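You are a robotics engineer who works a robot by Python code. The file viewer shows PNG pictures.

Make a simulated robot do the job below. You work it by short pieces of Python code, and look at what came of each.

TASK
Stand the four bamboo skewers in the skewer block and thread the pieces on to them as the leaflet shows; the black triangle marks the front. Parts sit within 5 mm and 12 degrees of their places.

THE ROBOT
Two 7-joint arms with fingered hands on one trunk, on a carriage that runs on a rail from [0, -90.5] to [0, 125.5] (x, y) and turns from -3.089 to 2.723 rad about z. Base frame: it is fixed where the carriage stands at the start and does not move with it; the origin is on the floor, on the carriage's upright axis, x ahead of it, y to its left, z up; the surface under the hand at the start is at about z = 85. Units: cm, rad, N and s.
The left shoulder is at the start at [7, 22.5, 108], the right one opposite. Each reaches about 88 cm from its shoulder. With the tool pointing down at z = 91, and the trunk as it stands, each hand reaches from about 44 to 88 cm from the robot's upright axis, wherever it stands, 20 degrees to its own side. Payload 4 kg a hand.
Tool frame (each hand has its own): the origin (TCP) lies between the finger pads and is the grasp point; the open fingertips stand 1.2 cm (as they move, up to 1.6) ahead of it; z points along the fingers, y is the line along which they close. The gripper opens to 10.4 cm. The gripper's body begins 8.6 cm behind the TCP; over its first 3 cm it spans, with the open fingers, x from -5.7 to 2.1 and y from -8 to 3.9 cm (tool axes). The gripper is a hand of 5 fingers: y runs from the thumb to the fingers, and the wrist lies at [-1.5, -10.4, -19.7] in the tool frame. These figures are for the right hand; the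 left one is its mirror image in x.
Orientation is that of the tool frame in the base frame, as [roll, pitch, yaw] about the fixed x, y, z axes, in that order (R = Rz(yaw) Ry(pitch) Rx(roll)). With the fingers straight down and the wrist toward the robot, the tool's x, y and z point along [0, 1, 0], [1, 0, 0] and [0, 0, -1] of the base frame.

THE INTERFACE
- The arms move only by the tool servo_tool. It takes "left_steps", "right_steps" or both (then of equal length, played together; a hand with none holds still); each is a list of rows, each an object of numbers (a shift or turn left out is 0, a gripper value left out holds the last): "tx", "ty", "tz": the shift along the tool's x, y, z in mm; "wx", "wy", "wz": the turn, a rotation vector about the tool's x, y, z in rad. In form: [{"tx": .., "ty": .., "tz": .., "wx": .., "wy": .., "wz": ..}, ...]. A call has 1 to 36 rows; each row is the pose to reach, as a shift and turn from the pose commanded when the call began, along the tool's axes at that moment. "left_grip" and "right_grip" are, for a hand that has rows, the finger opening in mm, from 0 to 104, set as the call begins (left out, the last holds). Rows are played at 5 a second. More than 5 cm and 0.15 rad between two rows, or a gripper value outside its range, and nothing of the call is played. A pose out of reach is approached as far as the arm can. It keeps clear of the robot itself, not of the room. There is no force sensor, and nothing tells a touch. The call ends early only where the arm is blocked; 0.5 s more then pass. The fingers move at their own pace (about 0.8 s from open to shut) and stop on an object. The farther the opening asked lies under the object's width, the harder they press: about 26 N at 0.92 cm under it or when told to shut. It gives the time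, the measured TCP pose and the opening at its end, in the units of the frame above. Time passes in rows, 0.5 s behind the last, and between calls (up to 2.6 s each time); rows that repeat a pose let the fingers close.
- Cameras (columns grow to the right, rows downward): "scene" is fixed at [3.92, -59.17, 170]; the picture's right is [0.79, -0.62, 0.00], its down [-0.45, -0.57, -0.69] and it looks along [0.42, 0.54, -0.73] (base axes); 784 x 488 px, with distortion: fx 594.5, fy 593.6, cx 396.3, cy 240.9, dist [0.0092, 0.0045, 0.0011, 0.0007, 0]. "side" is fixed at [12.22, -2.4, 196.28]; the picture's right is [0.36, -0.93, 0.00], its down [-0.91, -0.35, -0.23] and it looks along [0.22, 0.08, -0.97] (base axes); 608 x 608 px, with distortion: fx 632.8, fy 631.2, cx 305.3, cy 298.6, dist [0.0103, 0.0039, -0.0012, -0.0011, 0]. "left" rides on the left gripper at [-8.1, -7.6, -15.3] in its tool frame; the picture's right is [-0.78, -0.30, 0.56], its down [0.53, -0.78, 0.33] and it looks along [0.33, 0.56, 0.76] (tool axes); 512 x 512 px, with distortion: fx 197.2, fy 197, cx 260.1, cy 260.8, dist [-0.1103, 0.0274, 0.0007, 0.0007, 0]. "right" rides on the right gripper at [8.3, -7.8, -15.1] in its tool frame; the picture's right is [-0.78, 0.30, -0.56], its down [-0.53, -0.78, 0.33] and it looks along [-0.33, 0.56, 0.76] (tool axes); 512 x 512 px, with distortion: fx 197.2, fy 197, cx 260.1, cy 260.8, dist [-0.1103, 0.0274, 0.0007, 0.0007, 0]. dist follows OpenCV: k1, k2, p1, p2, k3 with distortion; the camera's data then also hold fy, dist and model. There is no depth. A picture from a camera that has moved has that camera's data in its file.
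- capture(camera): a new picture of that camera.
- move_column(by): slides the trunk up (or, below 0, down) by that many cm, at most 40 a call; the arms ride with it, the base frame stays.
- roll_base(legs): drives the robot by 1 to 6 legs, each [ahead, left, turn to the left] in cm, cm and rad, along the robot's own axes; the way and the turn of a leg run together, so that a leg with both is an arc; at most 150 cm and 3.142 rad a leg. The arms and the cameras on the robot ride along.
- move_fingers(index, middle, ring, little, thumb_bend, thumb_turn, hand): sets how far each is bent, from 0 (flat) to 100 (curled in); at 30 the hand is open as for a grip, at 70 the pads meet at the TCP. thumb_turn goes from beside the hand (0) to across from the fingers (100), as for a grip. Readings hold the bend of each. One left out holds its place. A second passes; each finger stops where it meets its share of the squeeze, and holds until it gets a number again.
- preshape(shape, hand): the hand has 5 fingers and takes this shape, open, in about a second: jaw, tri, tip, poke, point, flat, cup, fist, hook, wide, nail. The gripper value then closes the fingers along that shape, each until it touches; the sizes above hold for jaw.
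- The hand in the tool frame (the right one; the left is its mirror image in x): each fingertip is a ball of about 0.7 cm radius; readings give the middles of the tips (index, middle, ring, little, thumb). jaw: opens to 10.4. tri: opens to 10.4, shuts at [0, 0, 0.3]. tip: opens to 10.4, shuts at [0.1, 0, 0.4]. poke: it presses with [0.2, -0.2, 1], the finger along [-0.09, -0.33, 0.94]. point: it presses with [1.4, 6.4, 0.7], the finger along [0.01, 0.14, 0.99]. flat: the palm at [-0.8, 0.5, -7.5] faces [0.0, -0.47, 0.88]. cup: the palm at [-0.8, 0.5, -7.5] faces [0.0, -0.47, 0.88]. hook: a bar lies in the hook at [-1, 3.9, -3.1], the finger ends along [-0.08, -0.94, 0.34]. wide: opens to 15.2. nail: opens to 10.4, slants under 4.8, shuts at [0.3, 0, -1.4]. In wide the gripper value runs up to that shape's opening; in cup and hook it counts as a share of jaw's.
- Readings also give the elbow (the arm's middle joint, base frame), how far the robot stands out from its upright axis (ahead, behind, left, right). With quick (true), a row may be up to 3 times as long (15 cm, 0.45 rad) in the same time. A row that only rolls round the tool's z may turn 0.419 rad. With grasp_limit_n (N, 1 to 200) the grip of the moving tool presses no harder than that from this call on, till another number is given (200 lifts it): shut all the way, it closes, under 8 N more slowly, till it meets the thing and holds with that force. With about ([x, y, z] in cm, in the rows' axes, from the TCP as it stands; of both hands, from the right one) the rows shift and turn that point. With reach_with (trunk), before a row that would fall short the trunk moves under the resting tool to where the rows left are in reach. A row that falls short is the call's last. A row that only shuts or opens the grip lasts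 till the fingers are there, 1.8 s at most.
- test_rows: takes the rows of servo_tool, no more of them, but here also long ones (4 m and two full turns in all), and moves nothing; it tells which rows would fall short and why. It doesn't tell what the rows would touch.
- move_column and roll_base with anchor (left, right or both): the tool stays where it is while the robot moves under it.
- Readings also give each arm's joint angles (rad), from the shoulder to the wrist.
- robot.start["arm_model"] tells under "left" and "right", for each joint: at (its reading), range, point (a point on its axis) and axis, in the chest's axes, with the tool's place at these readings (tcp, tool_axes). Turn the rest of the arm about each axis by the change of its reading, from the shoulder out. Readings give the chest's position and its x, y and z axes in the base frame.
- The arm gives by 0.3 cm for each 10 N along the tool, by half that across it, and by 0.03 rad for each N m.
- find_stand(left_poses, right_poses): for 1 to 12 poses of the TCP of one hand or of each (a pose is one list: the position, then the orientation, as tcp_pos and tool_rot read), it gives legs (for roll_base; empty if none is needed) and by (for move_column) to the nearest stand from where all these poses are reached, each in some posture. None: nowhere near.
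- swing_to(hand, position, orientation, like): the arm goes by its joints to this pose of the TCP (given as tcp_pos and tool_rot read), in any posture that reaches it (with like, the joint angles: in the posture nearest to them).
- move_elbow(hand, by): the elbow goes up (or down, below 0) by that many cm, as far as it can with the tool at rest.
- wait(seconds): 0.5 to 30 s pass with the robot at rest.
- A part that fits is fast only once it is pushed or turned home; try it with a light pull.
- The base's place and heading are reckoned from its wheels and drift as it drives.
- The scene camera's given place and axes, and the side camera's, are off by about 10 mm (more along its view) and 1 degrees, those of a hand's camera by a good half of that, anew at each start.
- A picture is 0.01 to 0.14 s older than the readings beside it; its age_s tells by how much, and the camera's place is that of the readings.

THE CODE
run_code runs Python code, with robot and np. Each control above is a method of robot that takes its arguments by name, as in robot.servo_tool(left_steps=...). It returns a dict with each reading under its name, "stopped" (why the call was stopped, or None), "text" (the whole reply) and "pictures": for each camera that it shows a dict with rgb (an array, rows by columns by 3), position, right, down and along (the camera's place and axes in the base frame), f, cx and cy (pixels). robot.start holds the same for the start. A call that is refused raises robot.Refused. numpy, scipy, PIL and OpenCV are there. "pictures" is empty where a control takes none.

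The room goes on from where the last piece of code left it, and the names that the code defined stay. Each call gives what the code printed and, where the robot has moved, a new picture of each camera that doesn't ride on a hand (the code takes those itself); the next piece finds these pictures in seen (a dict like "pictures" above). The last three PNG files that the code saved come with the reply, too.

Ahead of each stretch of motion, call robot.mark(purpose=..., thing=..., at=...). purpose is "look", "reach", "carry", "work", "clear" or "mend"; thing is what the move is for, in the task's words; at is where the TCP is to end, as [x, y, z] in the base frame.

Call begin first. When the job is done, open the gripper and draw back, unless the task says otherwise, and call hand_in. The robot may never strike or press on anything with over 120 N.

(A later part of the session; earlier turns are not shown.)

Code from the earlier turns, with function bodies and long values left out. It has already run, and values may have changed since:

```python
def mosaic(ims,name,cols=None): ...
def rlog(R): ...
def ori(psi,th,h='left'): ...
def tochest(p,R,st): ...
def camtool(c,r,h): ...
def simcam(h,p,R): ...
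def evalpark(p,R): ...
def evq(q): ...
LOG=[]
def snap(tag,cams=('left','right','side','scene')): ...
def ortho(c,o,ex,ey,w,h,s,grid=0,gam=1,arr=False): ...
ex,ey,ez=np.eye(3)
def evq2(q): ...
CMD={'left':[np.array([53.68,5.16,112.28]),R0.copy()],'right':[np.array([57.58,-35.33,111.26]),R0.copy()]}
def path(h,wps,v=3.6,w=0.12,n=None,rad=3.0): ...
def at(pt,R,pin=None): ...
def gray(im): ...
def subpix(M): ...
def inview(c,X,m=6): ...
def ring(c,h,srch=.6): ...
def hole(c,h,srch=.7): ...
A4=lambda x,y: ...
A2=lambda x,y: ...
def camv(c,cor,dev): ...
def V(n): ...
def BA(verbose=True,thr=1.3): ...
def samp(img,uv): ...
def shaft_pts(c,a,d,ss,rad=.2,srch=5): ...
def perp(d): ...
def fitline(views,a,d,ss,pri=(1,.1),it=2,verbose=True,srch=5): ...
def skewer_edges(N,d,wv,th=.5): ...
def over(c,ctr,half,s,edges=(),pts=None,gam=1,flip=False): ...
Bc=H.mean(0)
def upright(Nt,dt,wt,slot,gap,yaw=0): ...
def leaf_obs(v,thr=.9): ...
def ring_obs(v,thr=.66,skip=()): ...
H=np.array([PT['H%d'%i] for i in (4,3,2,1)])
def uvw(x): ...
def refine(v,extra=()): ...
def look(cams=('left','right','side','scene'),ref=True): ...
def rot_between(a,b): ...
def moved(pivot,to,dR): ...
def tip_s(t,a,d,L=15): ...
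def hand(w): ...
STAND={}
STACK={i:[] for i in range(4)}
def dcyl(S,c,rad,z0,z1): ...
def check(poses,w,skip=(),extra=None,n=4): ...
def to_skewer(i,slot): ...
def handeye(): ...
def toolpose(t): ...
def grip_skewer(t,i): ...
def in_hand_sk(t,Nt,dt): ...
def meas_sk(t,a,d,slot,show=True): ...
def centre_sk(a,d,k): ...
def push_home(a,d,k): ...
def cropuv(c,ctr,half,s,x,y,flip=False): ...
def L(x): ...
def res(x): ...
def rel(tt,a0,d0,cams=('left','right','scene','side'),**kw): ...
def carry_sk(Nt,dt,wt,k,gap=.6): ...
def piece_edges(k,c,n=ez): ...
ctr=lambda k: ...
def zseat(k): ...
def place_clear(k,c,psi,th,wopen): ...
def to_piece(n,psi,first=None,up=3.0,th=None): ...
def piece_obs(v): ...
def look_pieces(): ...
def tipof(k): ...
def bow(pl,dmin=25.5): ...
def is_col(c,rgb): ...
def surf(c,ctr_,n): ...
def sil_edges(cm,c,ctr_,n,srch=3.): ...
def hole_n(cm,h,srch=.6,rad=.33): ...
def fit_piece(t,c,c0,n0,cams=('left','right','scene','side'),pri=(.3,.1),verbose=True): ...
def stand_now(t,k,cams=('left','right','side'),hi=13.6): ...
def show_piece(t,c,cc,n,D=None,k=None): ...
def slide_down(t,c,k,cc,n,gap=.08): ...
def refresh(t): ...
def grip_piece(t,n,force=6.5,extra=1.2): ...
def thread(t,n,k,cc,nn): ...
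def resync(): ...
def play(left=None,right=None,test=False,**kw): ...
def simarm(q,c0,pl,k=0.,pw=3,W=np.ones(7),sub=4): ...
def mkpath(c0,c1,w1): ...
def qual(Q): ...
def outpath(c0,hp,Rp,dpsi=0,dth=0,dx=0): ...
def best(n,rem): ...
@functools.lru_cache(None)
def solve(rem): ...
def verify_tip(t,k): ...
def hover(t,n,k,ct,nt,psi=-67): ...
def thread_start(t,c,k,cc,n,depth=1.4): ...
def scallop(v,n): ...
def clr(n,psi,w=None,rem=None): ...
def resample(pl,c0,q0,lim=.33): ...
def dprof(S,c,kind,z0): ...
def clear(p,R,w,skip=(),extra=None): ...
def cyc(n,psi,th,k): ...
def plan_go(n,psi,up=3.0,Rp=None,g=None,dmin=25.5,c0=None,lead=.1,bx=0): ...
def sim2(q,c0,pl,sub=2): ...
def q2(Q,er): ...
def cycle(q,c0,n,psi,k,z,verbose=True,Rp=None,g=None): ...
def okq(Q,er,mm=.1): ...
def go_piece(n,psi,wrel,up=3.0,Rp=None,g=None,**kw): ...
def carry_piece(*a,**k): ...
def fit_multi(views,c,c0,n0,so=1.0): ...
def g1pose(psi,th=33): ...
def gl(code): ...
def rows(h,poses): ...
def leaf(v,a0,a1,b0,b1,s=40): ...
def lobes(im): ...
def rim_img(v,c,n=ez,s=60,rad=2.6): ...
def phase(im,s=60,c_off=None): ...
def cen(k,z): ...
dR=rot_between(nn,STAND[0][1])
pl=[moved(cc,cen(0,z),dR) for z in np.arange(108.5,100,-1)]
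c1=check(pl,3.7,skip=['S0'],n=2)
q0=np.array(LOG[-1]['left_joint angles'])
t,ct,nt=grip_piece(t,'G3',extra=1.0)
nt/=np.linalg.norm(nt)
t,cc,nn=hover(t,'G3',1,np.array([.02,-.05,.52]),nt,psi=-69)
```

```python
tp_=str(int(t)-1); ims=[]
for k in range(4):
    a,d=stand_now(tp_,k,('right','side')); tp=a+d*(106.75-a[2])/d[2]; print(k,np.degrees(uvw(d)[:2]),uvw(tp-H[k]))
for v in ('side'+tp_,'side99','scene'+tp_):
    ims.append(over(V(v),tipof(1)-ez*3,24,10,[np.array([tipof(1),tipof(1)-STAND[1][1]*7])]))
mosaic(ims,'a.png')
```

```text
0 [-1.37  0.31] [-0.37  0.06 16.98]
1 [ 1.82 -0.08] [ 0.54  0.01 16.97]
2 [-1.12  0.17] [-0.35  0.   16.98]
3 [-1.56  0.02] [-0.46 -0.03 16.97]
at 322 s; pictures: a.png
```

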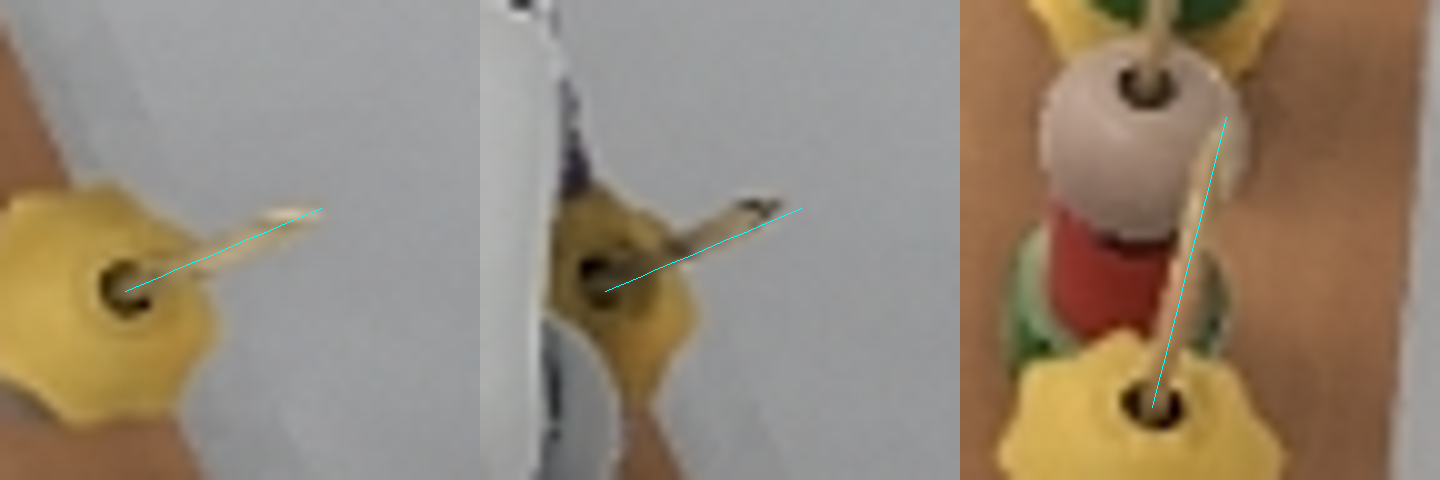

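```python
dR=rot_between(nn,STAND[1][1])
pl=[moved(cc,cen(1,z),dR) for z in np.arange(108.5,100.5,-1)]
c1=check(pl,3.25,skip=['S1'],n=2); print(c1,check(pl[-1:],4.0,skip=['S1'],n=2)); assert c1[0][1][0]>.4
t=thread(t,'G3',1,cc,nn); print(STACK, refresh(t))
q0=np.array(LOG[-1]['left_joint angles'])
for psi in (-50,-40,-30,-20,-10,0,10): cycle(q0,CMD['left'],'B3',psi,2,100.5)
```

```text
[('S2', (0.58, 4)), ('S0', (1.65, 7))] [('S2', (0.62, 0)), ('S0', (1.42, 0))]
t 323.1 left n 6 at [ 41.19 -32.09 106.66] err [ 0.01 -0.01  0.04] mrad [-2. -3. -1.] open 2.77 q [ 0.36  0.22 -1.02  2.24 -0.14 -1.67  1.63]
[[-0.02, 1.91, 0.4], [0.04, -2.34, 0.37]]
fit [('left', 54, [0.2, -0.0]), ('right', 43, None), ('scene', 28, [0.4, -0.2]), ('side', 0, None)] shift [-0.01 -0.01  0.01]
moved in hand [-0.01 -0.01 -0.01] turned 1.1 mouth under tip 1.37 centre off shaft [-0.05 -0.05] shaft px {'right': np.float64(-0.0), 'scene': None} tilt [1.96 0.95]
[('S2', (0.56, 1)), ('S0', (1.24, 5))] every row is in reach
t 324.8 left n 6 at [ 41.35 -32.1  101.16] err [ 0.21 -0.14  0.05] mrad [-2.  3. -0.] open 2.73 q [ 0.29  0.28 -1.07  2.15 -0.21 -1.51  1.68]
[[-0.02, 1.91, 0.4], [0.04, -2.34, 0.37]]
fit [('left', 49, None), ('right', 36, None), ('scene', 29, None), ('side', 0, None)] shift [-0.02 -0.02 -0.03]
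moved in hand [ 0.01 -0.02  0.03] bottom over seat 0.03 centre off shaft [0.08 0.  ] tilt [ 0.64 -1.64]
{0: ['B1', 'Y1', 'G1', 'Y3'], 1: ['R4', 'B4', 'Y2', 'G3'], 2: ['G2', 'R3', 'B2'], 3: ['Y4', 'G4', 'R2']} []
B3 -50 go: marg 0.43(j4) q7 3.00 q2max 1.57 step 0.29 err 0.13 [-0.43  1.28 -0.4   1.61 -0.59 -0.21  2.76] | back: marg 0.35(j6) q7 2.90 q2max 1.52 step 0.19 err 0.00 [ 0.36  0.42 -1.05  2.13 -0.13 -1.4   1.76]
B3 -40 go: marg 0.43(j4) q7 2.89 q2max 1.54 step 0.16 err 0.00 [-0.37  1.3  -0.5   1.68 -0.43 -0.43  2.74] | back: marg 0.35(j6) q7 2.84 q2max 1.50 step 0.15 err 0.00 [ 0.38  0.43 -1.07  2.13 -0.13 -1.41  1.78]
B3 -30 go: marg 0.43(j4) q7 2.78 q2max 1.48 step 0.13 err 0.00 [-0.37  1.25 -0.48  1.74 -0.29 -0.62  2.68] | back: marg 0.34(j6) q7 2.75 q2max 1.43 step 0.12 err 0.00 [ 0.38  0.43 -1.07  2.13 -0.13 -1.41  1.78]
B3 -20 go: marg 0.43(j4) q7 2.71 q2max 1.39 step 0.12 err 0.00 [-0.35  1.18 -0.46  1.79 -0.2  -0.81  2.65] | back: marg 0.34(j6) q7 2.68 q2max 1.34 step 0.11 err 0.00 [ 0.38  0.43 -1.07  2.13 -0.13 -1.41  1.78]
B3 -10 go: marg 0.43(j4) q7 2.65 q2max 1.28 step 0.12 err 0.00 [-0.31  1.09 -0.43  1.81 -0.15 -1.    2.63] | back: marg 0.33(j6) q7 2.64 q2max 1.23 step 0.10 err 0.00 [ 0.37  0.43 -1.07  2.13 -0.13 -1.41  1.77]
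B3 0 go: marg 0.43(j4) q7 2.62 q2max 1.15 step 0.11 err 0.00 [-0.26  0.99 -0.4   1.81 -0.13 -1.18  2.62] | back: marg 0.33(j6) q7 2.62 q2max 1.10 step 0.09 err 0.00 [ 0.37  0.42 -1.06  2.13 -0.13 -1.41  1.77]
B3 10 go: marg 0.43(j4) q7 2.62 q2max 1.02 step 0.11 err 0.00 [-0.21  0.88 -0.37  1.8  -0.14 -1.34  2.62] | back: marg 0.32(j6) q7 2.62 q2max 0.98 step 0.09 err 0.00 [ 0.36  0.42 -1.06  2.13 -0.13 -1.4   1.76]
at 325 s; pictures: scene, side, a.png
```

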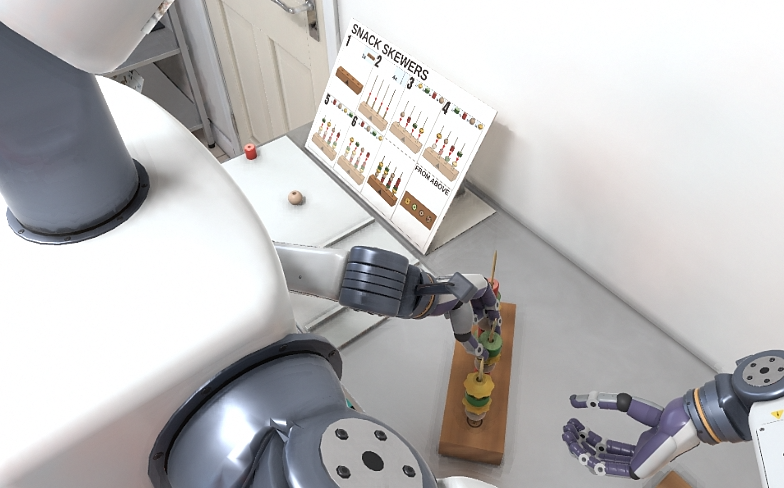

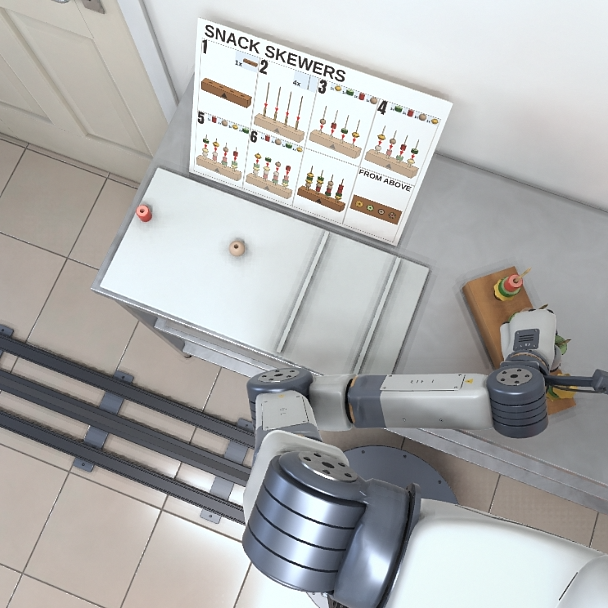

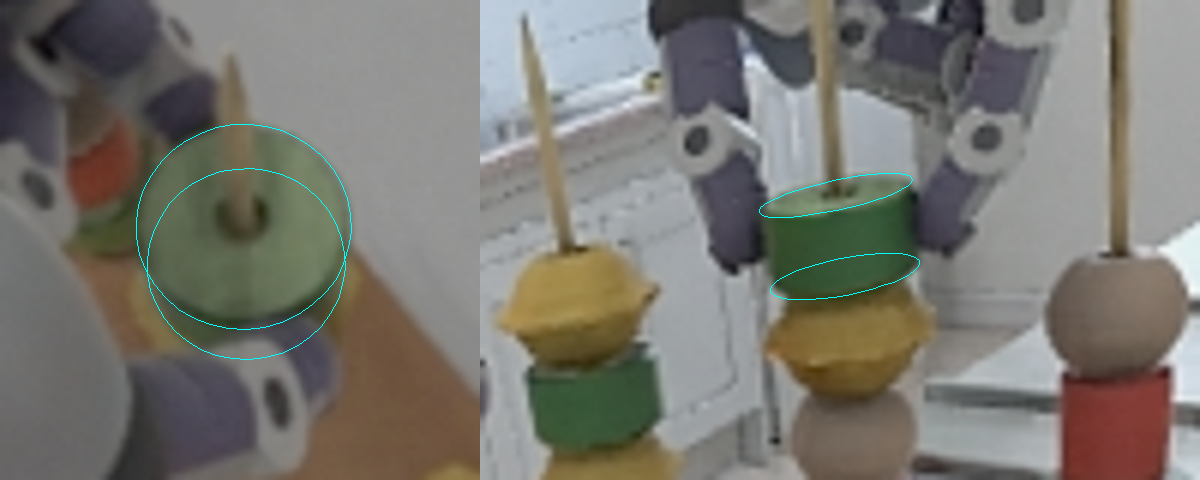

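```python
t=go_piece('B3',-15,4.1); print(refresh(t))
t,ct,nt=grip_piece(t,'B3',extra=1.1); print(ct,nt)
```

```text
19 [('S1', (0.36, 0)), ('S2', (0.5, 1)), ('S0', (0.9, 0))] [('B3', (1.79, 14)), ('table', (3.52, 14)), ('S2', (4.34, 0))] every row is in reach marg 0.43(j4) q7 2.68 q2max 1.34 step 0.12 err 0.00 [-0.37  1.23 -0.41  1.89 -0.12 -0.94  2.66]
t 329.7 left n 19 at [42.16 22.7  90.45] err [ 0.24  0.04 -0.12] mrad [ 1.  6. -4.] open 4.07 q [-0.35  1.23 -0.42  1.88 -0.1  -0.94  2.65]
['B3']
delta [-0.34  0.15 -2.89]
[('table', (0.62, 2)), ('leaflet', (10.34, 2)), ('R1', (12.55, 2))]
t 330.7 left n 3 at [41.74 22.74 87.6 ] err [ 0.17 -0.07 -0.08] mrad [-1.  6. -4.] open 4.07 q [-0.33  1.16 -0.46  1.8  -0.17 -0.9   2.65]
t 332.3 left n 1 at [41.72 22.75 87.64] err [ 0.15 -0.06 -0.04] mrad [ 1.  6. -4.] open 2.03 q [-0.33  1.16 -0.46  1.8  -0.17 -0.9   2.65]
[[-0.04, 1.51, 0.35], [-0.01, -2.04, 0.28]] dist 3.55
fit [('left', 30, None), ('side', 0, None), ('scene', 13, None)] shift [ 0.25  0.27 -0.6 ]
on mat: moved [ 0.21  0.11 -0.6 ] tilt [0.66 0.43]
[0.19 0.3  1.08] [-0.55  0.01 -0.84]
at 332 s; pictures: scene, side, b.png
```

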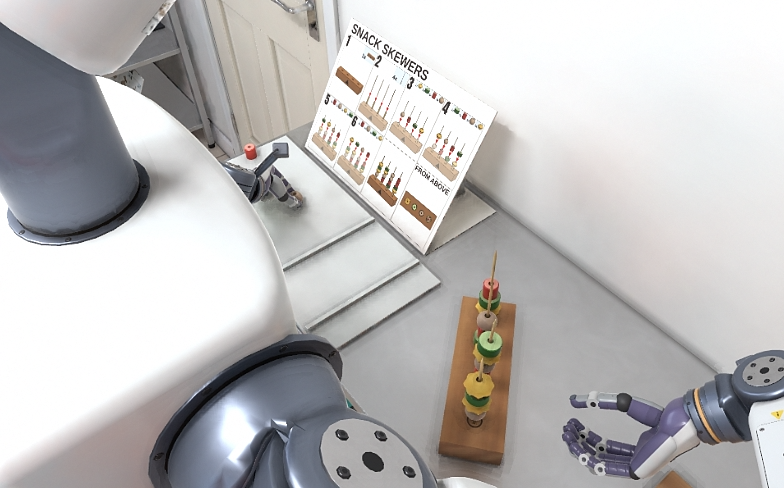

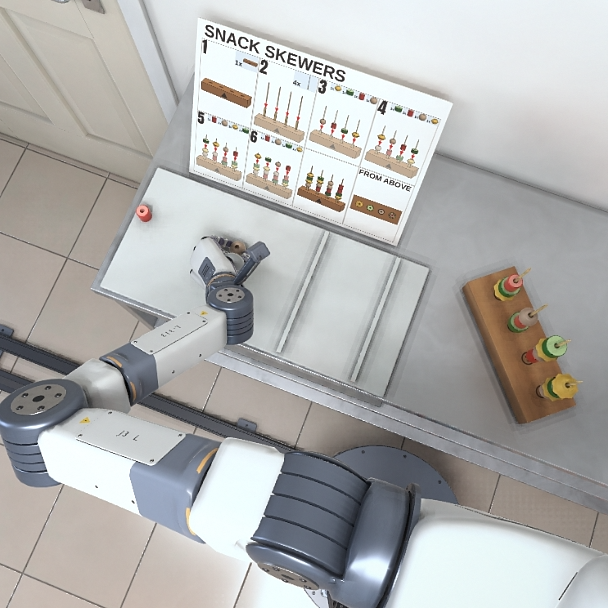

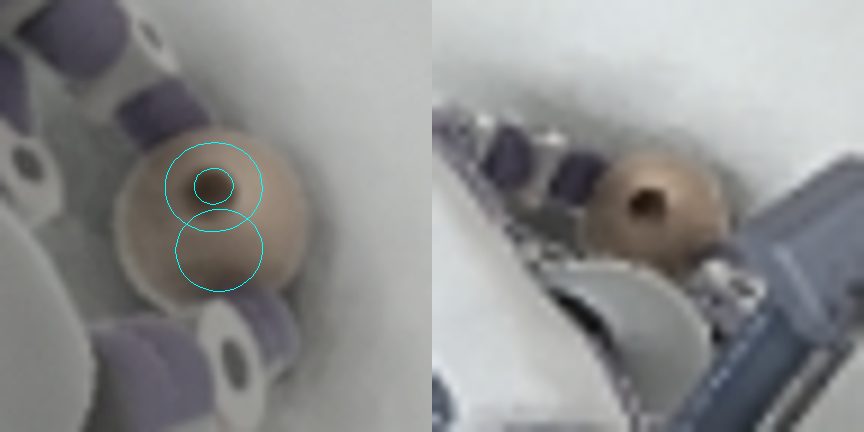

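```python
t,cc,nn=hover(t,'B3',2,np.array([-.02,0.,.48]),nt); print(refresh(t))
```

```text
skewer lean [-1.24  0.15] foot [-0.06 -0.04  2.  ]
19 step 3.9 [('S2', (0.45, 18)), ('table', (0.58, 0)), ('S3', (2.91, 17))] [('S2', (1.96, 14)), ('S3', (2.95, 14))] every row is in reach
model: marg 0.34(j6) q7 2.69 q2max 1.31 step 0.11 err 0.00 [ 0.5   0.37 -0.99  2.28 -0.01 -1.65  1.7 ]
t 336.6 left n 19 at [ 45.14 -27.72 109.36] err [-0.04 -0.14  0.22] mrad [-2.  1. -1.] open 2.0 q [ 0.5   0.37 -1.    2.28  0.   -1.65  1.7 ]
[[0.06, 1.6, 0.37], [-0.01, -2.04, 0.28]]
fit [('left', 44, [1.0, -0.1]), ('right', 36, None), ('scene', 22, [0.0, -0.3]), ('side', 0, [-0.1, 0.9])] shift [0.03 0.05 0.11]
in hand [-0.06  0.05  0.37] [-0.59 -0.07 -0.81] shaft px {'right': np.float64(0.11), 'scene': np.float64(-1.34)} bore mouth - tip [-0.   -0.04  0.89] tilt [ 1.49 -4.99]
[]
at 337 s; pictures: scene, side, a.png
```

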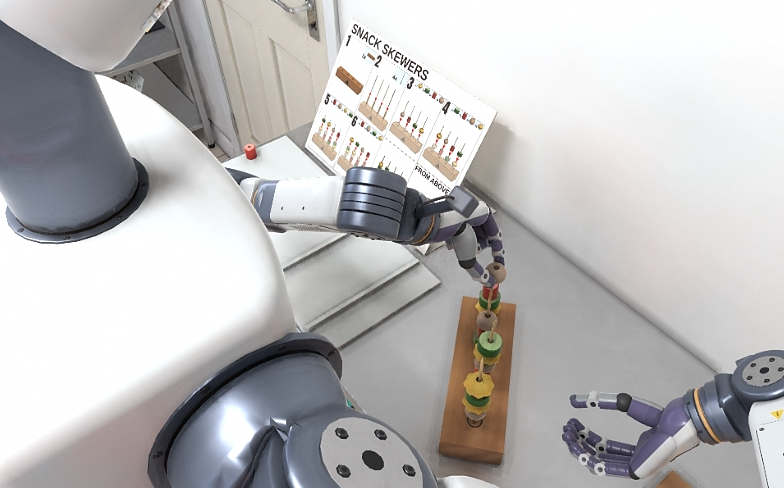

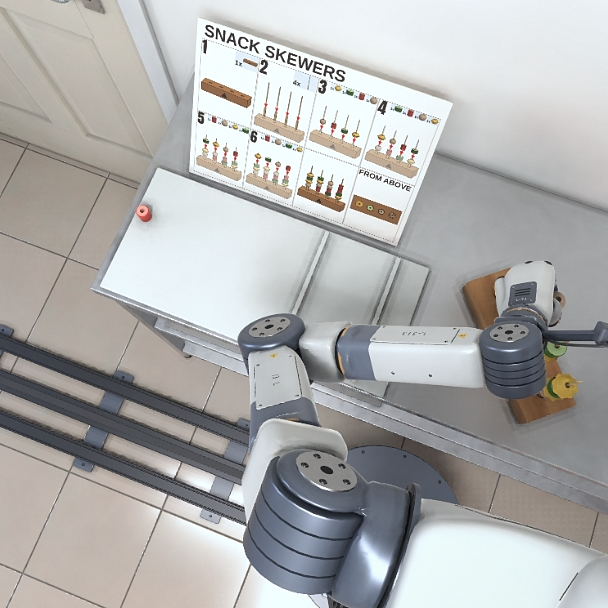

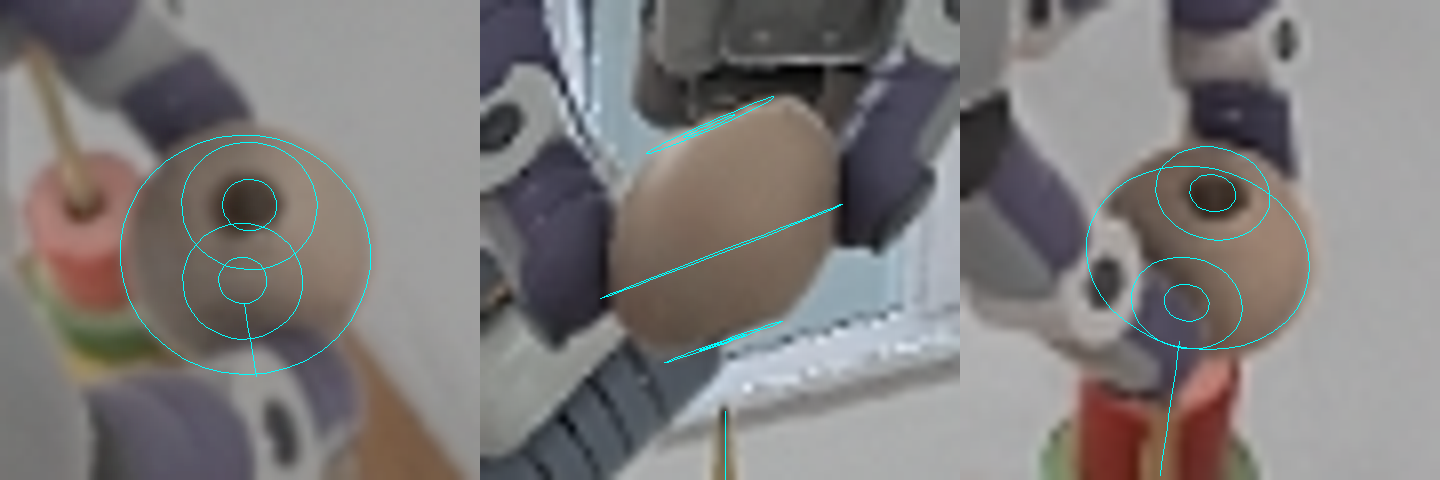

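```python
nn=nn+ez; nn/=np.linalg.norm(nn)
dR=rot_between(nn,STAND[2][1])
pl=[moved(cc,cen(2,z),dR) for z in np.arange(108.5,100.3,-1)]
c1=check(pl,3.0,skip=['S2'],n=2); print(c1,check(pl[-1:],3.7,skip=['S2'],n=2)); assert c1[0][1][0]>.4
t=thread(t,'B3',2,cc,nn); print(STACK, refresh(t))
q0=np.array(LOG[-1]['left_joint angles'])
for psi in (-40,-30,-20,-10,0,10,20,30): cycle(q0,CMD['left'],'R1',psi,3,100.5)
```

```text
[('S3', (1.02, 8)), ('S1', (1.79, 8))] [('S3', (0.86, 0)), ('S1', (1.51, 0))]
t 338.2 left n 6 at [ 45.38 -27.46 106.84] err [ 0.1  -0.02  0.  ] mrad [-3.  3. -3.] open 2.0 q [ 0.43  0.41 -0.98  2.25  0.   -1.52  1.73]
[[0.06, 1.6, 0.37], [-0.01, -2.04, 0.28]]
fit [('left', 42, [-0.1, 0.0]), ('right', 36, None), ('scene', 23, [0.1, -0.5]), ('side', 0, [-0.1, 0.1])] shift [ 0.02  0.02 -0.05]
moved in hand [0.04 0.02 0.03] turned 2.2 mouth under tip 1.45 centre off shaft [0.07 0.19] shaft px {'right': np.float64(-1.39), 'scene': np.float64(3.41)} tilt [-3.12 -0.92]
[('S3', (1.13, 6)), ('S1', (1.63, 5))] every row is in reach
t 339.9 left n 7 at [ 45.32 -27.63 100.6 ] err [ 0.14  0.   -0.01] mrad [ 0. -2. -0.] open 2.0 q [ 0.36  0.43 -1.02  2.13 -0.06 -1.38  1.77]
[[0.06, 1.6, 0.37], [-0.01, -2.04, 0.28]]
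fit [('left', 43, None), ('right', 32, None), ('scene', 26, None), ('side', 0, None)] shift [ 0.11 -0.06 -0.07]
moved in hand [-0.04  0.08  0.11] bottom over seat -0.07 centre off shaft [0.07 0.06] tilt [4.36 6.58]
{0: ['B1', 'Y1', 'G1', 'Y3'], 1: ['R4', 'B4', 'Y2', 'G3'], 2: ['G2', 'R3', 'B2', 'B3'], 3: ['Y4', 'G4', 'R2']} []
R1 -40 go: marg 0.00(j3) q7 3.00 q2max 1.68 step 1.64 err 2.18 [ 1.19  1.28 -2.56  1.03  1.55  0.52  1.41] | back: marg 0.00(j1) q7 1.40 q2max 2.57 step 0.85 err 14.47 [-1.15  2.57  0.36  2.2   2.86  0.74  0.21]
R1 -30 go: marg 0.00(j3) q7 3.00 q2max 1.65 step 2.15 err 4.06 [-0.3   1.25 -0.39  1.16 -0.51 -0.03  2.89] | back: marg 0.00(j1) q7 3.00 q2max 2.57 step 0.28 err 11.91 [-1.15  2.57  0.55  2.24  0.2  -0.79  3.  ]
R1 -20 go: marg 0.00(j3) q7 3.00 q2max 1.64 step 2.76 err 4.90 [-0.39  1.18 -0.19  1.26  0.15 -0.25  2.22] | back: marg 0.23(j1) q7 2.37 q2max 1.45 step 0.28 err 0.00 [ 0.39  0.49 -0.94  2.07  0.   -1.29  1.68]
R1 -10 go: marg 0.50(j4) q7 3.00 q2max 1.63 step 0.25 err 0.00 [ 0.14  1.38 -1.03  1.33 -0.12 -0.47  3.  ] | back: marg 0.45(j4) q7 3.00 q2max 1.59 step 0.11 err 0.00 [ 0.59  0.59 -1.18  2.07  0.05 -1.28  1.91]
R1 0 go: marg 0.50(j4) q7 2.94 q2max 1.58 step 0.13 err 0.00 [-0.18  1.26 -0.53  1.38  0.08 -0.66  2.71] | back: marg 0.44(j4) q7 2.86 q2max 1.55 step 0.12 err 0.00 [ 0.44  0.52 -1.    2.07  0.01 -1.29  1.75]
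R1 10 go: marg 0.49(j4) q7 2.87 q2max 1.52 step 0.12 err 0.00 [-0.13  1.2  -0.49  1.39  0.14 -0.85  2.69] | back: marg 0.44(j4) q7 2.80 q2max 1.46 step 0.11 err 0.00 [ 0.45  0.53 -1.01  2.07  0.02 -1.29  1.75]
R1 20 go: marg 0.49(j4) q7 2.82 q2max 1.43 step 0.11 err 0.00 [-0.07  1.13 -0.46  1.38  0.17 -1.03  2.69] | back: marg 0.44(j4) q7 2.76 q2max 1.37 step 0.12 err 0.00 [ 0.45  0.53 -1.01  2.07  0.02 -1.29  1.76]
R1 30 go: marg 0.49(j4) q7 2.77 q2max 1.33 step 0.12 err 0.00 [ 0.    1.04 -0.42  1.35  0.17 -1.2   2.7 ] | back: marg 0.44(j4) q7 2.73 q2max 1.26 step 0.13 err 0.00 [ 0.46  0.53 -1.02  2.07  0.02 -1.29  1.77]
at 340 s; pictures: scene, side, a.png
```

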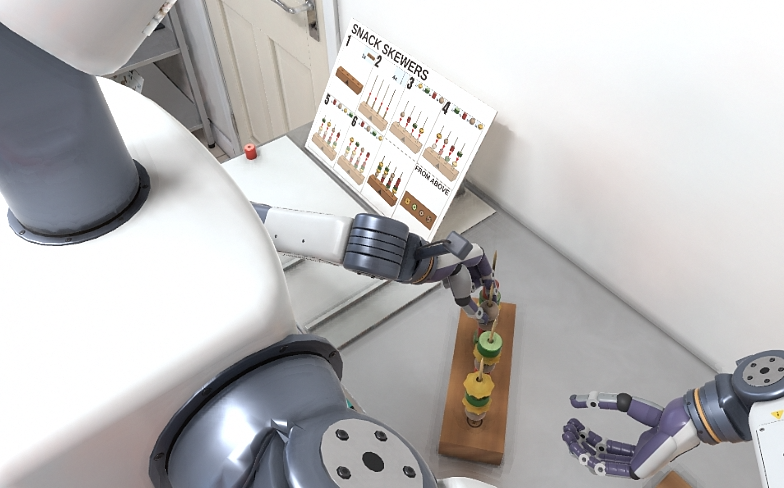

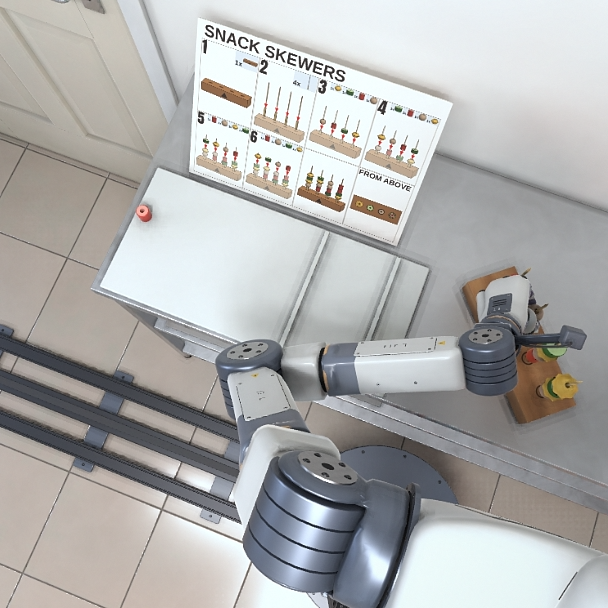

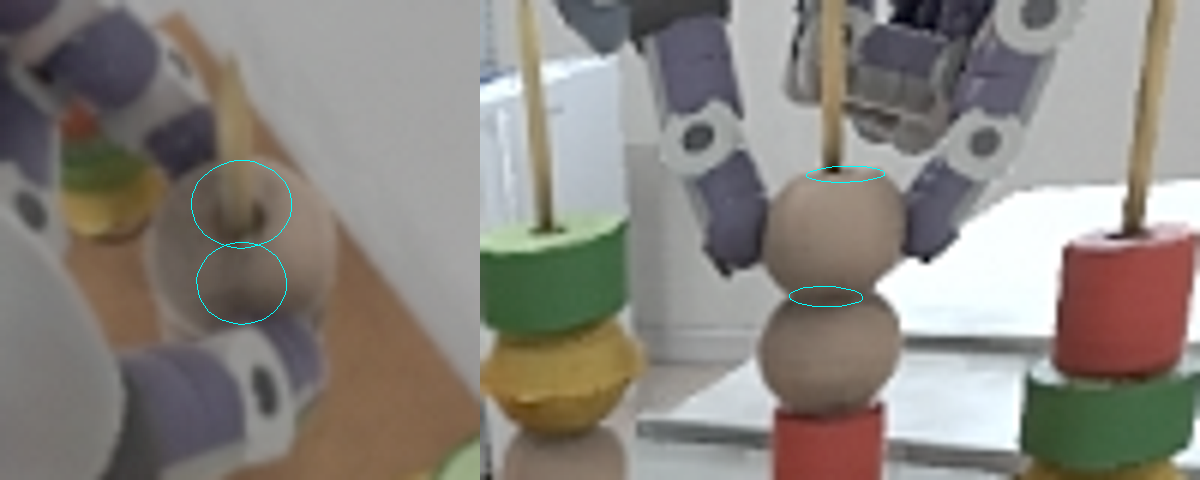

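```python
t=go_piece('R1',22,3.7); print(refresh(t))
t,ct,nt=grip_piece(t,'R1',extra=1.4); print(ct,nt)
```

```text
23 [('S2', (0.35, 0)), ('S3', (0.97, 0)), ('S1', (1.36, 0))] [('R1', (1.52, 18)), ('table', (3.85, 18)), ('S3', (4.57, 0))] every row is in reach marg 0.49(j4) q7 2.80 q2max 1.41 step 0.11 err 0.00 [-0.1   1.19 -0.42  1.47  0.23 -1.11  2.7 ]
t 345.7 left n 23 at [42.29 40.94 90.88] err [ 0.17 -0.18 -0.02] mrad [-5.  4. -0.] open 3.62 q [-0.09  1.18 -0.41  1.46  0.23 -1.11  2.68]
['R1']
delta [-0.4   0.26 -3.02]
[('table', (0.83, 2)), ('leaflet', (10.08, 2)), ('block', (44.63, 2))]
t 347.3 left n 3 at [41.68 41.41 87.85] err [-0.04  0.03 -0.03] mrad [-4.  2. -2.] open 3.62 q [-0.07  1.12 -0.45  1.37  0.18 -1.05  2.69]
t 348.8 left n 1 at [41.68 41.41 87.84] err [-0.04  0.03 -0.04] mrad [-4.  2. -2.] open 1.88 q [-0.07  1.12 -0.45  1.37  0.18 -1.05  2.69]
[[0.02, 1.56, 0.43], [0.04, -1.63, 0.32]] dist 3.19
fit [('left', 30, [0.0, 0.2]), ('side', 0, None), ('scene', 8, None)] shift [-0.29  0.14  0.33]
on mat: moved [-0.32  0.2   0.33] tilt [-0.52  4.04]
[-0.09 -0.16  0.16] [-0.55  0.07 -0.83]
at 349 s; pictures: scene, side, b.png
```

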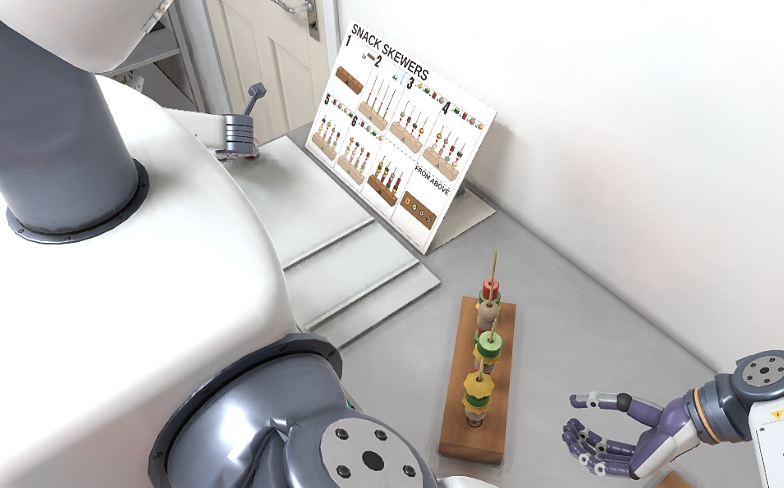

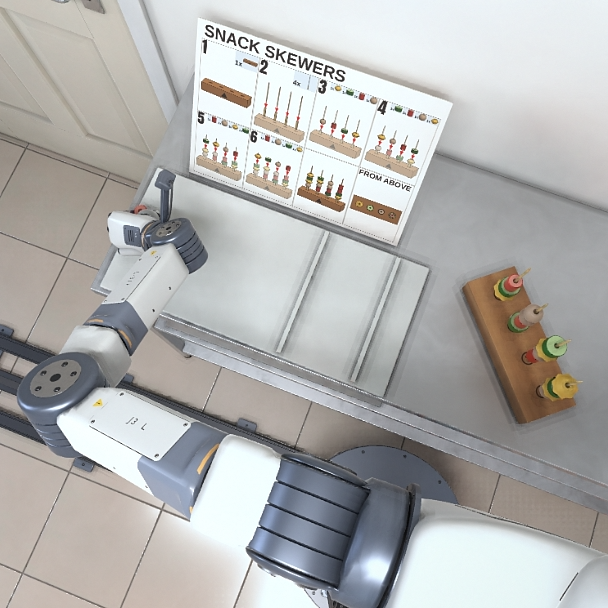

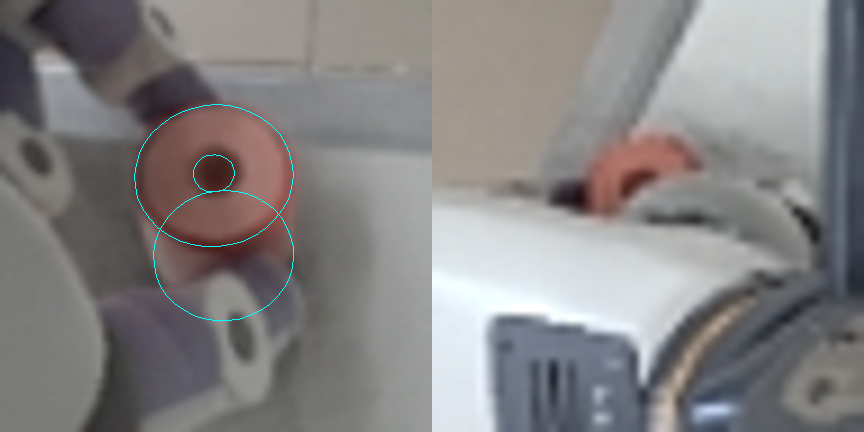

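```python
nt=np.array([-.545,.02,-.838]); nt/=np.linalg.norm(nt)
t,cc,nn=hover(t,'R1',3,np.array([0,.05,.45]),nt)
```

```text
skewer lean [-1.54  0.04] foot [-0.05 -0.03  2.  ]
23 step 3.8 [('S3', (0.65, 22)), ('table', (0.87, 0)), ('S2', (3.65, 22))] [('S3', (2.11, 18)), ('table', (4.76, 0))] every row is in reach
model: marg 0.43(j4) q7 2.77 q2max 1.36 step 0.12 err 0.00 [ 0.58  0.5  -0.95  2.22  0.15 -1.52  1.7 ]
t 353.8 left n 23 at [ 50.01 -23.65 109.37] err [0.32 0.1  0.14] mrad [-2. -4.  3.] open 1.88 q [ 0.58  0.51 -0.94  2.21  0.15 -1.51  1.71]
[[0.02, 1.56, 0.43], [0.04, -1.63, 0.32]]
fit [('left', 34, [0.2, -0.9]), ('right', 61, None), ('scene', 28, [0.6, -0.2]), ('side', 0, [-0.3, 0.4])] shift [ 0.12  0.05 -0.03]
in hand [0.02 0.18 0.47] [-0.54 -0.02 -0.84] shaft px {'right': np.float64(0.09), 'scene': np.float64(-0.32)} bore mouth - tip [0.16 0.3  0.73] tilt [-1.39 -1.9 ]
at 354 s; pictures: scene, side, a.png
```

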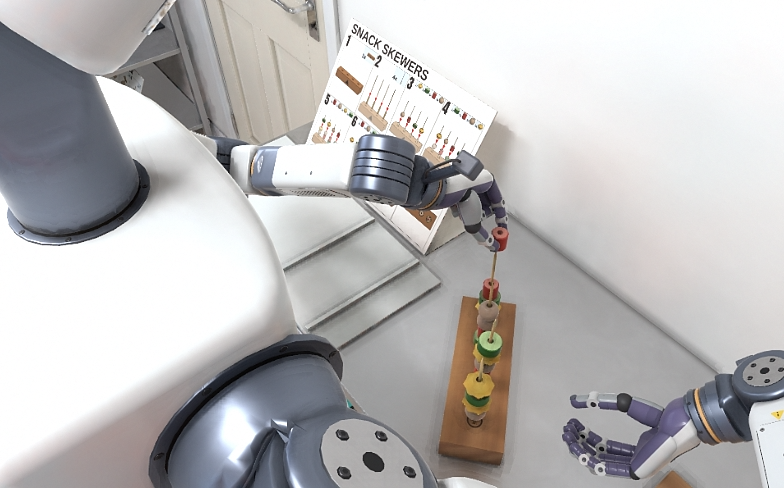

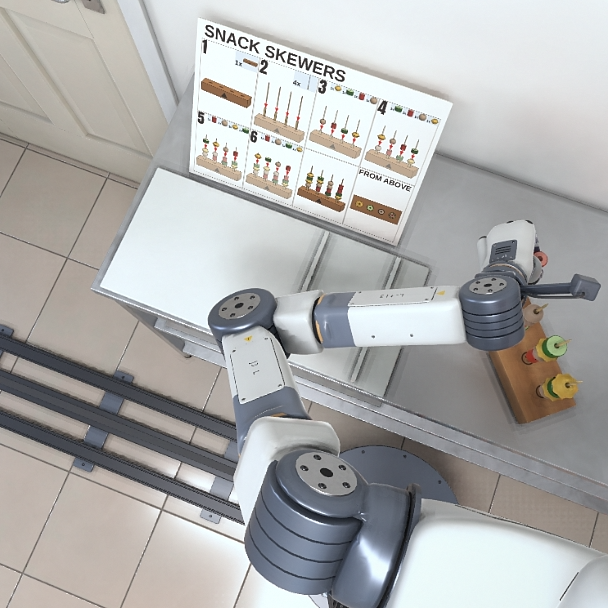

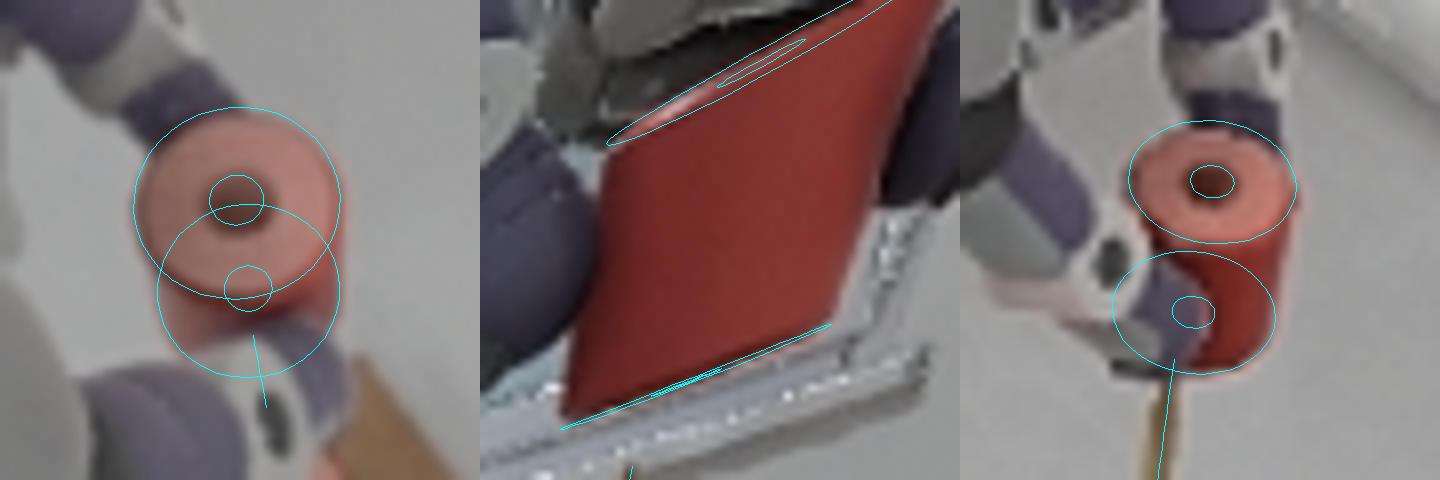

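```python
t=thread(t,'R1',3,cc,nn); print(STACK)
print(CMD['right'][0], {k:v for k,v in LOG[-1].items() if k.startswith('right') and 'tip' not in k})
```

```text
t 355.4 left n 6 at [ 49.4  -23.72 107.21] err [-0.02  0.08  0.11] mrad [-1. -1.  4.] open 1.88 q [ 0.54  0.52 -0.94  2.19  0.14 -1.46  1.72]
[[0.02, 1.56, 0.43], [0.04, -1.63, 0.32]]
fit [('left', 33, [0.2, -0.7]), ('right', 54, None), ('scene', 28, [0.4, -0.4]), ('side', 0, [-0.6, -0.0])] shift [-0.03 -0.02 -0.03]
moved in hand [ 0.02 -0.04  0.03] turned 1.1 mouth under tip 1.46 centre off shaft [-0.06 -0.1 ] shaft px {'right': np.float64(0.87), 'scene': np.float64(-0.34)} tilt [-1.41  1.34]
[('S2', (1.72, 6)), ('S1', (7.31, 6))] every row is in reach
t 357.0 left n 7 at [ 49.85 -24.02 100.93] err [ 0.22 -0.1   0.06] mrad [-2. -2.  4.] open 1.88 q [ 0.45  0.52 -1.    2.07 -0.   -1.28  1.76]
[[0.02, 1.56, 0.43], [-0.11, -1.71, 0.29]]
fit [('left', 29, None), ('right', 27, None), ('scene', 20, [0.3, -0.2]), ('side', 0, None)] shift [ 0.04  0.02 -0.04]
moved in hand [0.03 0.04 0.03] bottom over seat 0.04 centre off shaft [ 0.08 -0.06] tilt [-0.84 -2.11]
{0: ['B1', 'Y1', 'G1', 'Y3'], 1: ['R4', 'B4', 'Y2', 'G3'], 2: ['G2', 'R3', 'B2', 'B3'], 3: ['Y4', 'G4', 'R2', 'R1']}
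[ 42.5 -46.5 100.5] {'right_tcp_pos': [42.52, -46.56, 100.47], 'right_tool_rot': [-1.844, 0.517, 0.247], 'right_opening': 1.98, 'right_shape': 'jaw', 'right_bend': [63.0, 62.0, 62.0, 62.0, 63.0, 100.0], 'right_joint angles': [0.942, 0.906, -1.307, 1.45, -1.155, 1.569, -1.213], 'right_elbow': [25.54, -75.06, 124.17]}
at 357 s; pictures: scene, side, a.png
```

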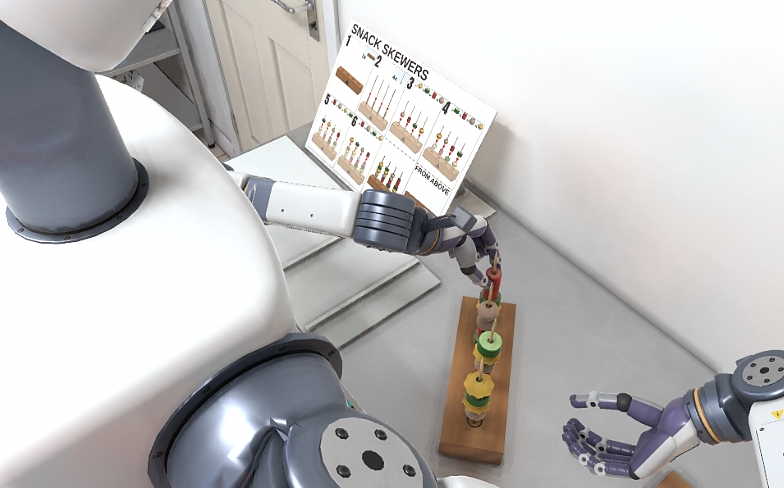

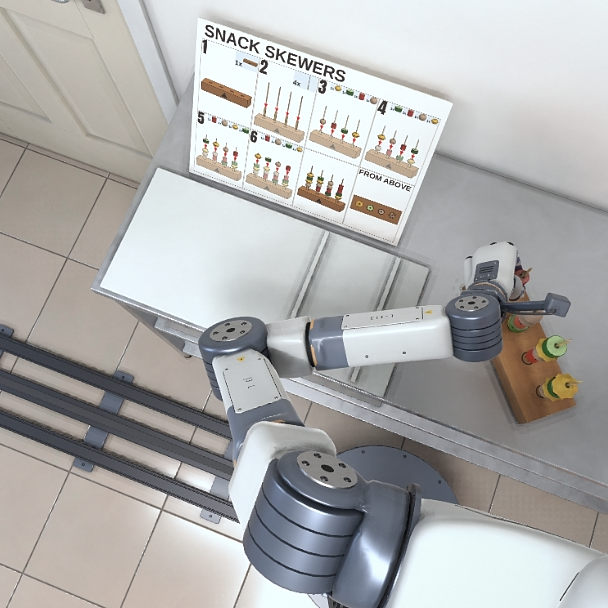

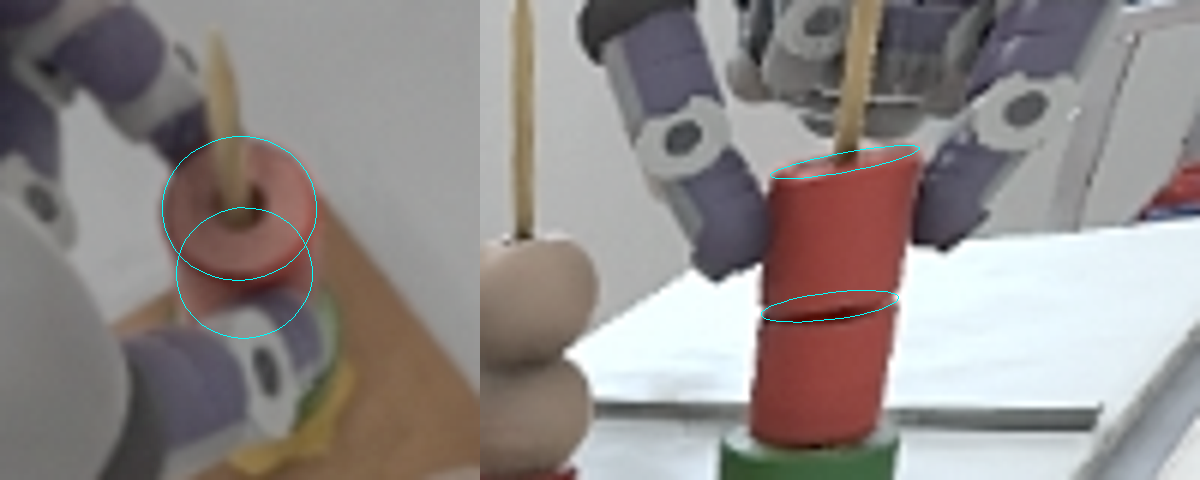

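```python
p,R=CMD['left']; u=R[:,2]*[1,1,0]; u/=np.linalg.norm(u)
w1=p-u*4.6+ez*1.0; w2=np.array([43.,-8.,107.])
pl=[(p,R)]+path('left',[(w1,R,2.),(w2,R,3.4)])
c1=check(pl,4.8,n=3); tx=play(pl,test=True); Q,er=sim2(LOG[-1]['left_joint angles'],CMD['left'],pl); print(c1,tx.split('\n')[0],q2(Q,er))
assert c1[0][1][0]>.3 and tx.startswith('every') and okq(Q,er)
robot.mark(purpose='clear',thing='finished skewers',at=list(w2))
r=play(pl,left_grip=48); t=look()
mosaic([over(V('right'+t),np.array([*Bc[:2],97.]),(150,105),4,[],flip=True,gam=.8)],'a.png')
mosaic([over(V('left'+t),np.array([*Bc[:2],96.]),80,5,[],gam=.7),over(V('side'+t),np.array([*Bc[:2],96.]),80,5,[])],'b.png')
```

```text
[('S2', (0.69, 0)), ('S3', (1.08, 0)), ('S1', (6.38, 0))] every row is in reach marg 0.36(j4) q7 1.87 q2max 1.18 step 0.13 err 0.00
t 360.2 left n 9 at [ 43.17  -7.99 107.1 ] err [0.17 0.01 0.1 ] mrad [ 1. -0.  3.] open 4.78 q [ 0.27  1.17 -0.77  2.45  0.25 -1.06  1.87]
at 360 s; pictures: scene, side, a.png, b.png
```

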